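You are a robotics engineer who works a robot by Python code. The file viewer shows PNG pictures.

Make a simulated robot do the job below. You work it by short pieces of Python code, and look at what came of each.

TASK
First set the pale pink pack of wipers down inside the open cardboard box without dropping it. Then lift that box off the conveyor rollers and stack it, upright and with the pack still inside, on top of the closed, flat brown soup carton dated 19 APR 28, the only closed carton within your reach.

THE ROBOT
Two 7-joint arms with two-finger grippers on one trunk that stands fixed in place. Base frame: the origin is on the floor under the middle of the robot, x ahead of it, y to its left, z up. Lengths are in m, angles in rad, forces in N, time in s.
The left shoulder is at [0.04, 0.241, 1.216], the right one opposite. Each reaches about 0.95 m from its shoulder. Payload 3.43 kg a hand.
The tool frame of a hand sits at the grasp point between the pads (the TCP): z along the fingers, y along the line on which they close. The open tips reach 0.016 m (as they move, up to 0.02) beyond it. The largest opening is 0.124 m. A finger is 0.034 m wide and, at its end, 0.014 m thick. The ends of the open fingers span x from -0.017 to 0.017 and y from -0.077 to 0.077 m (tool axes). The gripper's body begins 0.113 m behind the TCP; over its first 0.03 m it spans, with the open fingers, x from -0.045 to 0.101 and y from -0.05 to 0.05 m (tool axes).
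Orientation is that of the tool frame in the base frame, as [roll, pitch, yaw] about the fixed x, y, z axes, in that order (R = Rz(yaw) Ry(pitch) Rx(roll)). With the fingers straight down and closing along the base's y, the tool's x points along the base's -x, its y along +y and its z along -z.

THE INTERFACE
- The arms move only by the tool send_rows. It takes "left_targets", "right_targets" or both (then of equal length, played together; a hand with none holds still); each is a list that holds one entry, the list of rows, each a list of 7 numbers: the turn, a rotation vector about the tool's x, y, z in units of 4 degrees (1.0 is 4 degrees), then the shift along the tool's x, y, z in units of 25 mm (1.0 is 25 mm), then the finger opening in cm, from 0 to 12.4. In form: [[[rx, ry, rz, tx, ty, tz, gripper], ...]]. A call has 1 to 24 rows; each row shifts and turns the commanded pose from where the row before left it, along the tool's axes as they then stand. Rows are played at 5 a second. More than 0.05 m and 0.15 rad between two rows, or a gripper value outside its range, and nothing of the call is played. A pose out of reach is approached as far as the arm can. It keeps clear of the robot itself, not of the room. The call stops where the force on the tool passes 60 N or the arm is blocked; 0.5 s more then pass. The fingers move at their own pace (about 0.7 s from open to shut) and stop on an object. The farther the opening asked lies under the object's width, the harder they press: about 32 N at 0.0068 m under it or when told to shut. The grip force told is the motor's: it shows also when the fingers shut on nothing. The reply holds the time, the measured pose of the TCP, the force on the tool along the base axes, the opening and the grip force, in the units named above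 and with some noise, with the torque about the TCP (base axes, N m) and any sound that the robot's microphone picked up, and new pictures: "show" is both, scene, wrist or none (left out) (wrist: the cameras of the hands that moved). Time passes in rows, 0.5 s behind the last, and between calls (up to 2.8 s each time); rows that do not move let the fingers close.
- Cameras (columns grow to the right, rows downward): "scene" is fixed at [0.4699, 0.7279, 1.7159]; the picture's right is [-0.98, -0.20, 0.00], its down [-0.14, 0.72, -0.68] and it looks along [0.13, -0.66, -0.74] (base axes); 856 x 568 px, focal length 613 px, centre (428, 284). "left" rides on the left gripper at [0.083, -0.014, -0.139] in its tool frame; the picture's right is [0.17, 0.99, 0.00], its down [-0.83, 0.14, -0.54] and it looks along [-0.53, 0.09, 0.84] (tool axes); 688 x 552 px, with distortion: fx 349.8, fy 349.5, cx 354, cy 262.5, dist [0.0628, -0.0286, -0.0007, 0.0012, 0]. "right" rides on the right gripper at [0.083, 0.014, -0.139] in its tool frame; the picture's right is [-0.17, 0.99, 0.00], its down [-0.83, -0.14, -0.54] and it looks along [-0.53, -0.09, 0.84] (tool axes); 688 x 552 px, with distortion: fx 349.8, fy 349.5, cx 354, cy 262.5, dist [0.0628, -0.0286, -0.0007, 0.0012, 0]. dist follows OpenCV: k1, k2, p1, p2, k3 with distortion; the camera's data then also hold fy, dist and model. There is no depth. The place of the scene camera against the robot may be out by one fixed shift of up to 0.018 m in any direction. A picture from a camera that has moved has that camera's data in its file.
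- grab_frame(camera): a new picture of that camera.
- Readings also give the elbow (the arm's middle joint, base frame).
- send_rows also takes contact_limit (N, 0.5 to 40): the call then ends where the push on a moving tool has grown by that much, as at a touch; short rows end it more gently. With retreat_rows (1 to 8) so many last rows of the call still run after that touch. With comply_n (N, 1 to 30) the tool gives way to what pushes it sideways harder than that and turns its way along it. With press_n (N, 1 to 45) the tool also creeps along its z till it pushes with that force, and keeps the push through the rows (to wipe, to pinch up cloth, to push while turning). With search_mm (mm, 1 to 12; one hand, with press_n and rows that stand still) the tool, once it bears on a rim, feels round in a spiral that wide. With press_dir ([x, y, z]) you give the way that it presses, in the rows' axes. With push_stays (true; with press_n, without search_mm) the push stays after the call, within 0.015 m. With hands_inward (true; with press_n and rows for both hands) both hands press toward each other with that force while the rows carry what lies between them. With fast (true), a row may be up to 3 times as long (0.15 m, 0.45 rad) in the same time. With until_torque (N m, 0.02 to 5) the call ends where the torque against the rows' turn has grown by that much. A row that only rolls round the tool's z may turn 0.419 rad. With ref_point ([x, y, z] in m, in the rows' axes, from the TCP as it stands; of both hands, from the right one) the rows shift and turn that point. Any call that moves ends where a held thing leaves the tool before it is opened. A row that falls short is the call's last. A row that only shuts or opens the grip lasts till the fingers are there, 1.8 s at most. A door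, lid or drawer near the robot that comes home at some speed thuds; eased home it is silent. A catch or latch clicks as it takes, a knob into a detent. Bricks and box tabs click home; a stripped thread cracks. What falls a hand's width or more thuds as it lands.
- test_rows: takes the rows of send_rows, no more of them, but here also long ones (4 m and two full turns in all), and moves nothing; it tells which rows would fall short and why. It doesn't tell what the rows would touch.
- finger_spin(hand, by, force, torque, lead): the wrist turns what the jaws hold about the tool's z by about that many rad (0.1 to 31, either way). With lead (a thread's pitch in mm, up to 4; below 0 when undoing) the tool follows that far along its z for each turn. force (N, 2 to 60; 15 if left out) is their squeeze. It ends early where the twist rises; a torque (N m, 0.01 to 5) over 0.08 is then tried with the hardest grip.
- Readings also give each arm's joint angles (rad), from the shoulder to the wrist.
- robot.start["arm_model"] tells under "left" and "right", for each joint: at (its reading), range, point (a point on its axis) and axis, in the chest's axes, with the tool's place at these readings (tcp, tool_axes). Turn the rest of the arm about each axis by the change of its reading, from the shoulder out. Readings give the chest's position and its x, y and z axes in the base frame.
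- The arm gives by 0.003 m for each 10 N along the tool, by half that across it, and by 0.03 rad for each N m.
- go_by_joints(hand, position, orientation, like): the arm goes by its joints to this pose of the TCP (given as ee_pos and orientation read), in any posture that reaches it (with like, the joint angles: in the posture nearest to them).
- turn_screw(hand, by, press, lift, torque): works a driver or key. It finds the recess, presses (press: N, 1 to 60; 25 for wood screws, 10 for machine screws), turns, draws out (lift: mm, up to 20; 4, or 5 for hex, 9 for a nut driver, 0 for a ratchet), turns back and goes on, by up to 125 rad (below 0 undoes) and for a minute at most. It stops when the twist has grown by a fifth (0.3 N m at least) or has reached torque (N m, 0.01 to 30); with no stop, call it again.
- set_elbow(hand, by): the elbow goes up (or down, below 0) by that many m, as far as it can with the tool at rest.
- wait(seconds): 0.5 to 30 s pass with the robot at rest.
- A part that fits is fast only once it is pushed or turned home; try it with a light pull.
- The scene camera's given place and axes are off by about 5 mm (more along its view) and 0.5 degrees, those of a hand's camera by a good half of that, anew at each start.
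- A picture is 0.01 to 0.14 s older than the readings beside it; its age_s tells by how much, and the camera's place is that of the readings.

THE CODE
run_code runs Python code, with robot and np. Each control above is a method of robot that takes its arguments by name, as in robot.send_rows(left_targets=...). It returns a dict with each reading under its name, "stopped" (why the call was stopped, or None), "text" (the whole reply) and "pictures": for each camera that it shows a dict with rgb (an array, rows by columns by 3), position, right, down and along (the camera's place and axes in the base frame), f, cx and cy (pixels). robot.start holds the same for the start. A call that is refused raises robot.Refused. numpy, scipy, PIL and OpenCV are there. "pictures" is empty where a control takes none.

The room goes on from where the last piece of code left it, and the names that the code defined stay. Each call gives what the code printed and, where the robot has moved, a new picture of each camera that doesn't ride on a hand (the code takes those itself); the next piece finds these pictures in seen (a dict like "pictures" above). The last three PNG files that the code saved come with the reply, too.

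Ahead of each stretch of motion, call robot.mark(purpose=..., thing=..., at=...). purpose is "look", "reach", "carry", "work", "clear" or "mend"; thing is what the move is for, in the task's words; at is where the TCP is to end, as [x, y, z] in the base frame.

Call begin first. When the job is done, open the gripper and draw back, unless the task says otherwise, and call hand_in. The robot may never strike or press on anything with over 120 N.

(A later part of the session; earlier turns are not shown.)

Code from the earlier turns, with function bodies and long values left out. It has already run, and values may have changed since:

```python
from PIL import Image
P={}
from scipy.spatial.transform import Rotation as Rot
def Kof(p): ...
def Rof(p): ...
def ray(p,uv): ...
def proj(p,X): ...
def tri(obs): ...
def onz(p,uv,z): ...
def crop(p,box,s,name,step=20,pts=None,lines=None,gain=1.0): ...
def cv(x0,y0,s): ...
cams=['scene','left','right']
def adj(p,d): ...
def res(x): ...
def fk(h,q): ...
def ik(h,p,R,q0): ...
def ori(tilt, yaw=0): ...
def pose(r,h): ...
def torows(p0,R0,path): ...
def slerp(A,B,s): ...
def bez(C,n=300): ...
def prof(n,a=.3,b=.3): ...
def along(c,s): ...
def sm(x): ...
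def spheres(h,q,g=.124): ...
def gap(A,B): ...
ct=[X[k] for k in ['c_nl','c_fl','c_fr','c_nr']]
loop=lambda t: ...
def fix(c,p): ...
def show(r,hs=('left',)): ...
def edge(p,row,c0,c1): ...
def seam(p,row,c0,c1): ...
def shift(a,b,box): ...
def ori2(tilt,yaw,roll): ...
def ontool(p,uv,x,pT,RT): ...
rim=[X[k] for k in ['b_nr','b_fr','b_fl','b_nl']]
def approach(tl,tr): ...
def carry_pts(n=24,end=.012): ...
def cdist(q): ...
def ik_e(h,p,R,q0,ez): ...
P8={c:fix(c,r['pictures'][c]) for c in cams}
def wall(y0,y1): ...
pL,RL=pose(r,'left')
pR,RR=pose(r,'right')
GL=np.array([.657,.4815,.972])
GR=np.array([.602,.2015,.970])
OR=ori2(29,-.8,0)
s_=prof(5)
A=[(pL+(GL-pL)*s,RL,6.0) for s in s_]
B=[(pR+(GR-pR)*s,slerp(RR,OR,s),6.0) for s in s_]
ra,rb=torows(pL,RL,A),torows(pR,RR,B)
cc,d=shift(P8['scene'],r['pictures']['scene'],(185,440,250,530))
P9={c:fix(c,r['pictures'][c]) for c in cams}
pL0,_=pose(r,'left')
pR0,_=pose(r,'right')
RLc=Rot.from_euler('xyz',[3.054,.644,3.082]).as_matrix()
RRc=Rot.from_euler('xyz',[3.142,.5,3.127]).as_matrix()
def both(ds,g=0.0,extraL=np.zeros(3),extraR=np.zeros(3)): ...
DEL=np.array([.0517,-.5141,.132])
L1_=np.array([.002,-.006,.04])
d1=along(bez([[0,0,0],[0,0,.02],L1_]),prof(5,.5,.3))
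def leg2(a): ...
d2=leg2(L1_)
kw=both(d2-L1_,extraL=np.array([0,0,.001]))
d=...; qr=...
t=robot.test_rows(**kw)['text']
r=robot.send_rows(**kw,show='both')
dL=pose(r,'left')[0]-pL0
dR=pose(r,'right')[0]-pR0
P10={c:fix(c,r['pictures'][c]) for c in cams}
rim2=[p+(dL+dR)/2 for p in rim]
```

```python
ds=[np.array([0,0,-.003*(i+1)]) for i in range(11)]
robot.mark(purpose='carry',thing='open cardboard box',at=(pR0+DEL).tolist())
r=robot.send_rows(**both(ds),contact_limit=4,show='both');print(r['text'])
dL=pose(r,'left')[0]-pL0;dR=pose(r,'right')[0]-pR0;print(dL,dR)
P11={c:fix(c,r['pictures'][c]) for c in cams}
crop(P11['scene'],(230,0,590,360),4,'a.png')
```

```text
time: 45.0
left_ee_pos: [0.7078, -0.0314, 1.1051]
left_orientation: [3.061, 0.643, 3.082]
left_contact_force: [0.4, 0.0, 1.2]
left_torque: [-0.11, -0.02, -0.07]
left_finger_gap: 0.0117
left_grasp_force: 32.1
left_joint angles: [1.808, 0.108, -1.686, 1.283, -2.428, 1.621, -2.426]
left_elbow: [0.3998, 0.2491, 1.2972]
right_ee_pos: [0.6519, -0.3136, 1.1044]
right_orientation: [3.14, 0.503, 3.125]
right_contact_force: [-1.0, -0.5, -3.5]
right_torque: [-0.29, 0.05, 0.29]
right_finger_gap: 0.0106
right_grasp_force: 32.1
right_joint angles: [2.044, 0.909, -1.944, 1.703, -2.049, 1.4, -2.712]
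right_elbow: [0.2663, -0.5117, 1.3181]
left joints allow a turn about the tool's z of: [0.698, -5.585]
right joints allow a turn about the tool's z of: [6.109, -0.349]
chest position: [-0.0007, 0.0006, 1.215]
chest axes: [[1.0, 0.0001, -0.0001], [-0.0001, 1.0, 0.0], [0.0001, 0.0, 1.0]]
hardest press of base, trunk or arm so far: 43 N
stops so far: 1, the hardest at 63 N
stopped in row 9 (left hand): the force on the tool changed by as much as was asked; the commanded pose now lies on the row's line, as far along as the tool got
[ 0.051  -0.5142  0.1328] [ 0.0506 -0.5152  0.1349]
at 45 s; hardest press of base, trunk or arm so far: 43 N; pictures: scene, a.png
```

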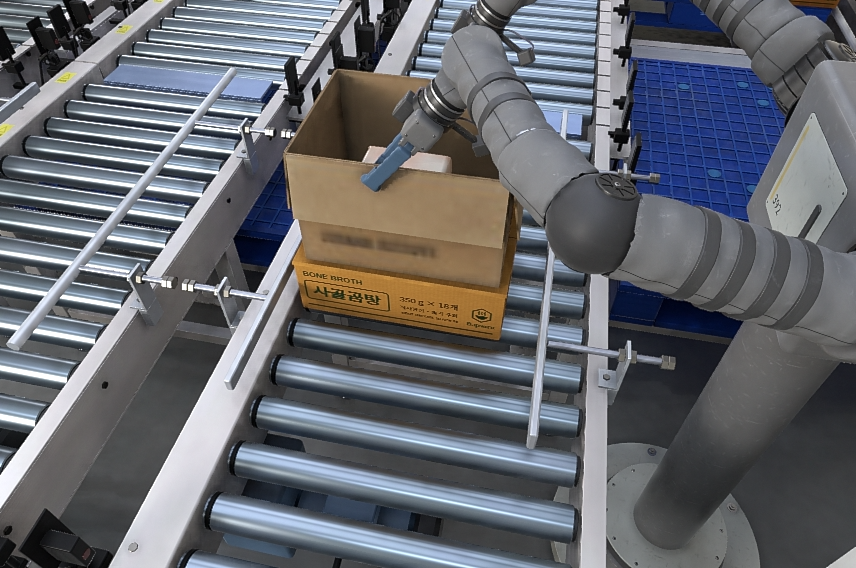

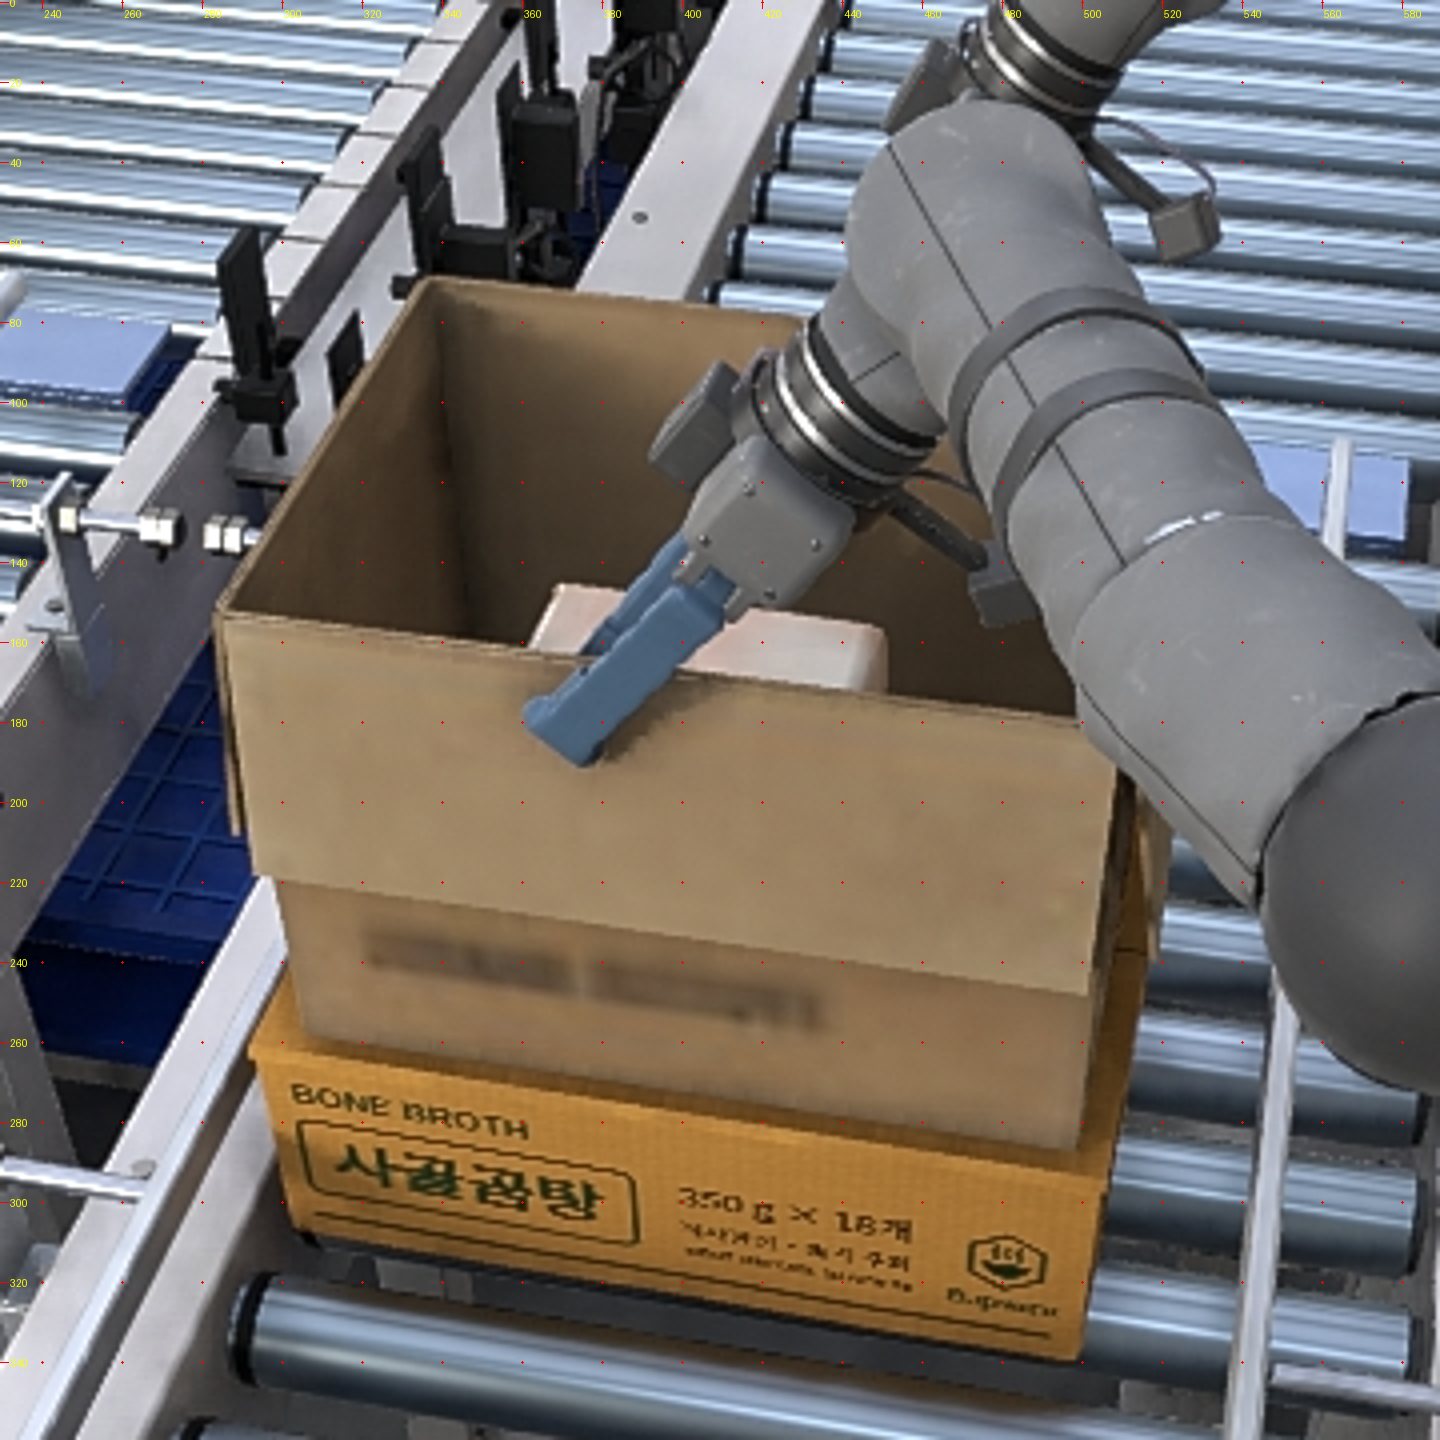

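```python
z=np.zeros(3)
r=robot.send_rows(right_targets=[torows(z,RRc,[(np.array([0,0,-.0014]),RRc,0),(np.array([0,0,-.0028]),RRc,0)])])
print(r['left_contact_force'],r['right_contact_force'],r['right_ee_pos'])
if r['left_contact_force'][2]+r['right_contact_force'][2]>-1.5:
    end=np.array([-.04,0,.125])
    ds=[z]+list(along(bez([z,[-.005,0,.07],end]),prof(8,.45,.35)))
    kw=both(ds,g=7.0)
    t=robot.test_rows(**kw)['text'];print(t);assert t.startswith('every')
    robot.mark(purpose='clear',thing='open cardboard box',at=(pose(r,'right')[0]+end).tolist())
    r=robot.send_rows(**kw,show='both');print(r['text'])
    P12={c:fix(c,r['pictures'][c]) for c in cams}
    crop(P12['scene'],(230,0,590,360),4,'a.png',lines=loop([p+DEL for p in rim])+loop(ct))
    Image.fromarray(np.hstack([P12['left']['rgb'],P12['right']['rgb']])).save('b.png')
    print('carton',shift(P['scene'],P12['scene'],(310,295,490,312)),'box',shift(P11['scene'],P12['scene'],(283,190,350,255)))
```

```text
[1.7, -2.7, 0.7] [-1.5, 2.6, 1.6] [0.651, -0.3124, 1.1028]
every row is in reach
time: 49.5
left_ee_pos: [0.6669, -0.0313, 1.2317]
left_orientation: [3.058, 0.644, 3.083]
left_contact_force: [0.4, 0.3, -0.3]
left_torque: [-0.04, -0.01, 0.01]
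left_finger_gap: 0.07
left_grasp_force: 0.1
left_joint angles: [2.026, 0.11, -1.634, 1.286, -2.307, 1.792, -2.552]
left_elbow: [0.3694, 0.2516, 1.3763]
right_ee_pos: [0.6125, -0.3143, 1.2241]
right_orientation: [3.138, 0.504, 3.121]
right_contact_force: [0.0, -0.3, -0.2]
right_torque: [-0.02, 0.0, -0.03]
right_finger_gap: 0.0703
right_grasp_force: 0.0
right_joint angles: [2.274, 0.909, -1.911, 1.693, -1.972, 1.651, -2.868]
right_elbow: [0.2387, -0.5115, 1.3701]
left joints allow a turn about the tool's z of: [0.524, -5.76]
right joints allow a turn about the tool's z of: [6.283, -0.175]
chest position: [-0.0008, 0.0007, 1.215]
chest axes: [[1.0, 0.0, 0.0], [0.0, 1.0, 0.0], [0.0, 0.0, 1.0]]
hardest press of base, trunk or arm so far: 43 N
stops so far: 1, the hardest at 63 N
carton (0.309, array([2.329 , 2.5263])) box (0.999, array([-0.092 ,  0.3298]))
at 49 s; hardest press of base, trunk or arm so far: 43 N; pictures: scene, a.png, b.png
```

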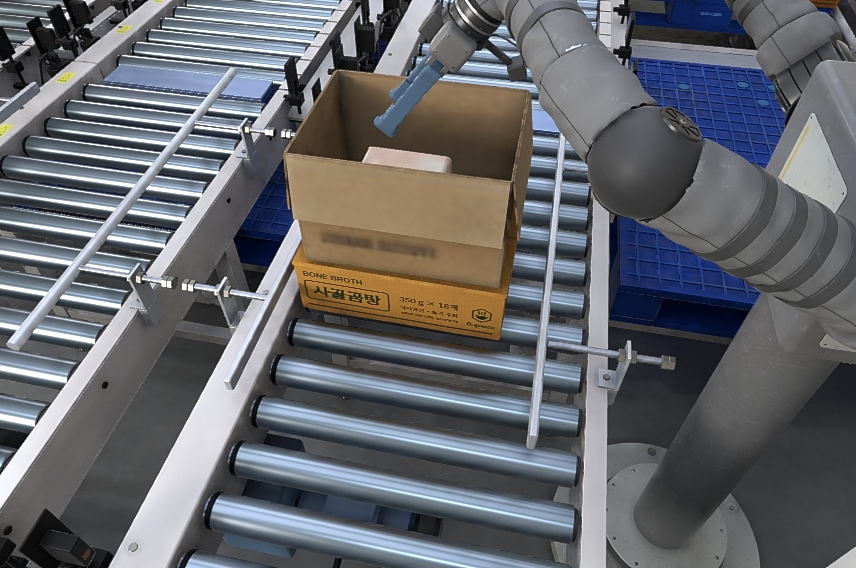

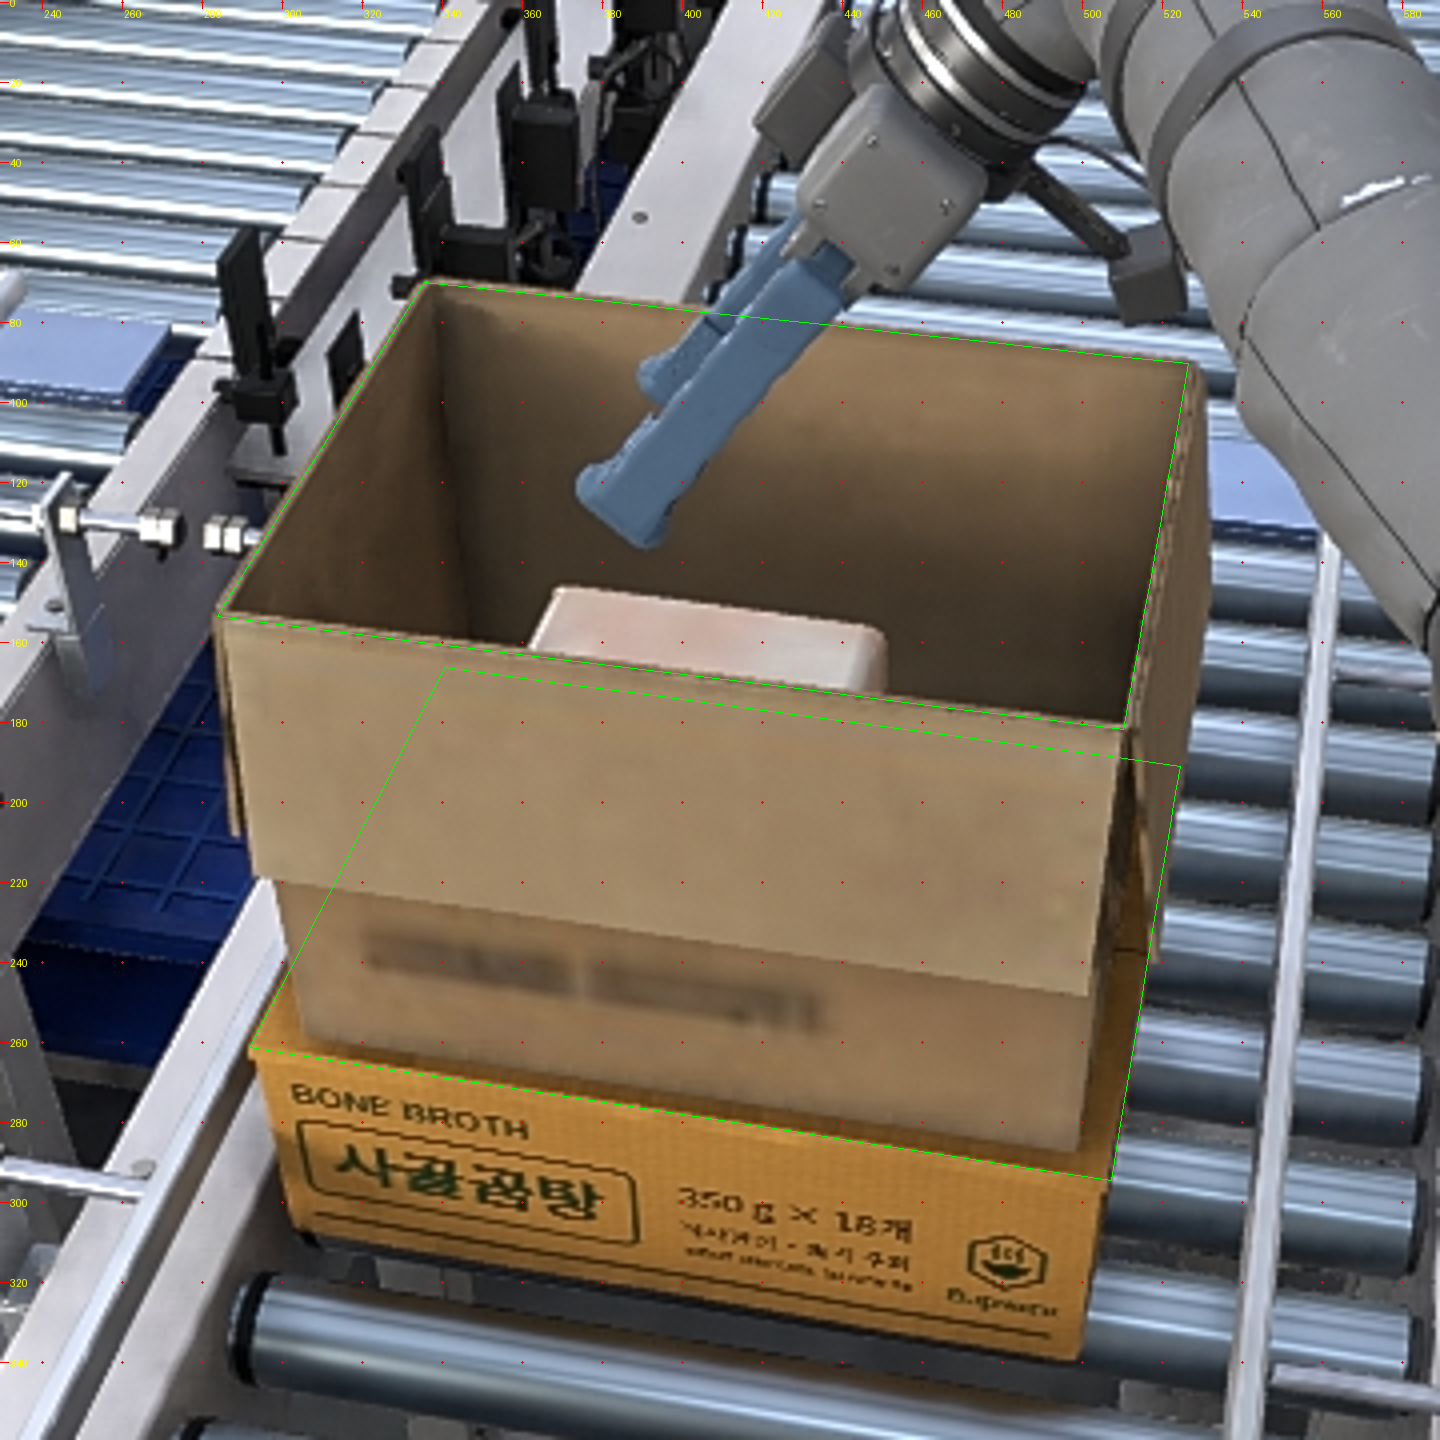

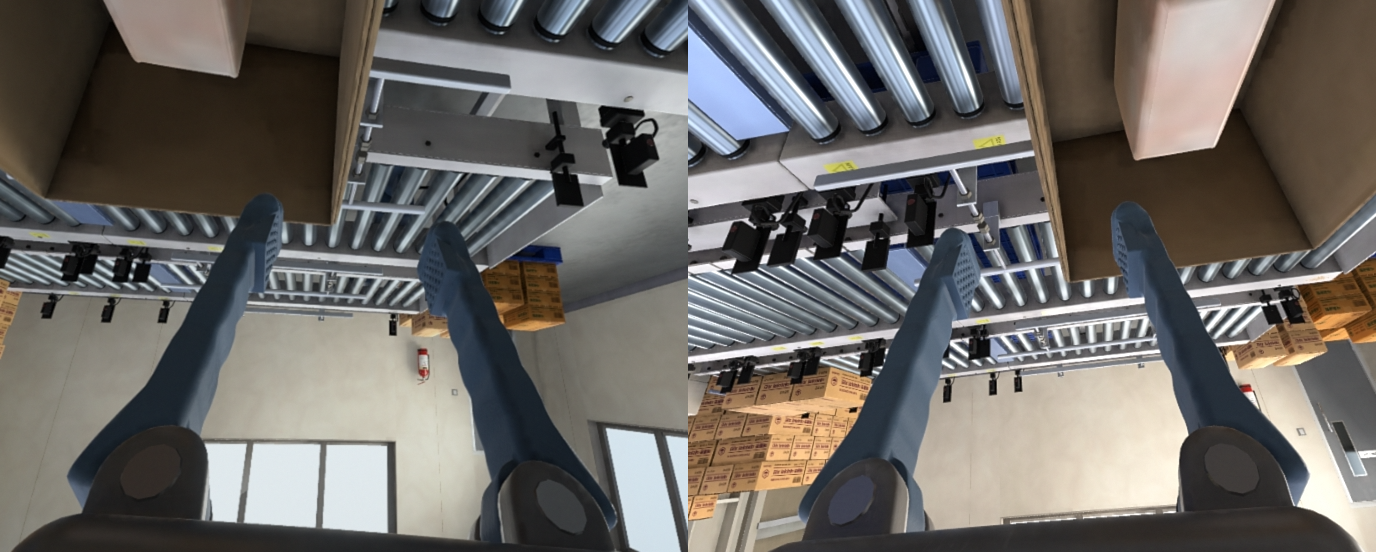

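Request:
hand_in()

```text
Handed in.
```

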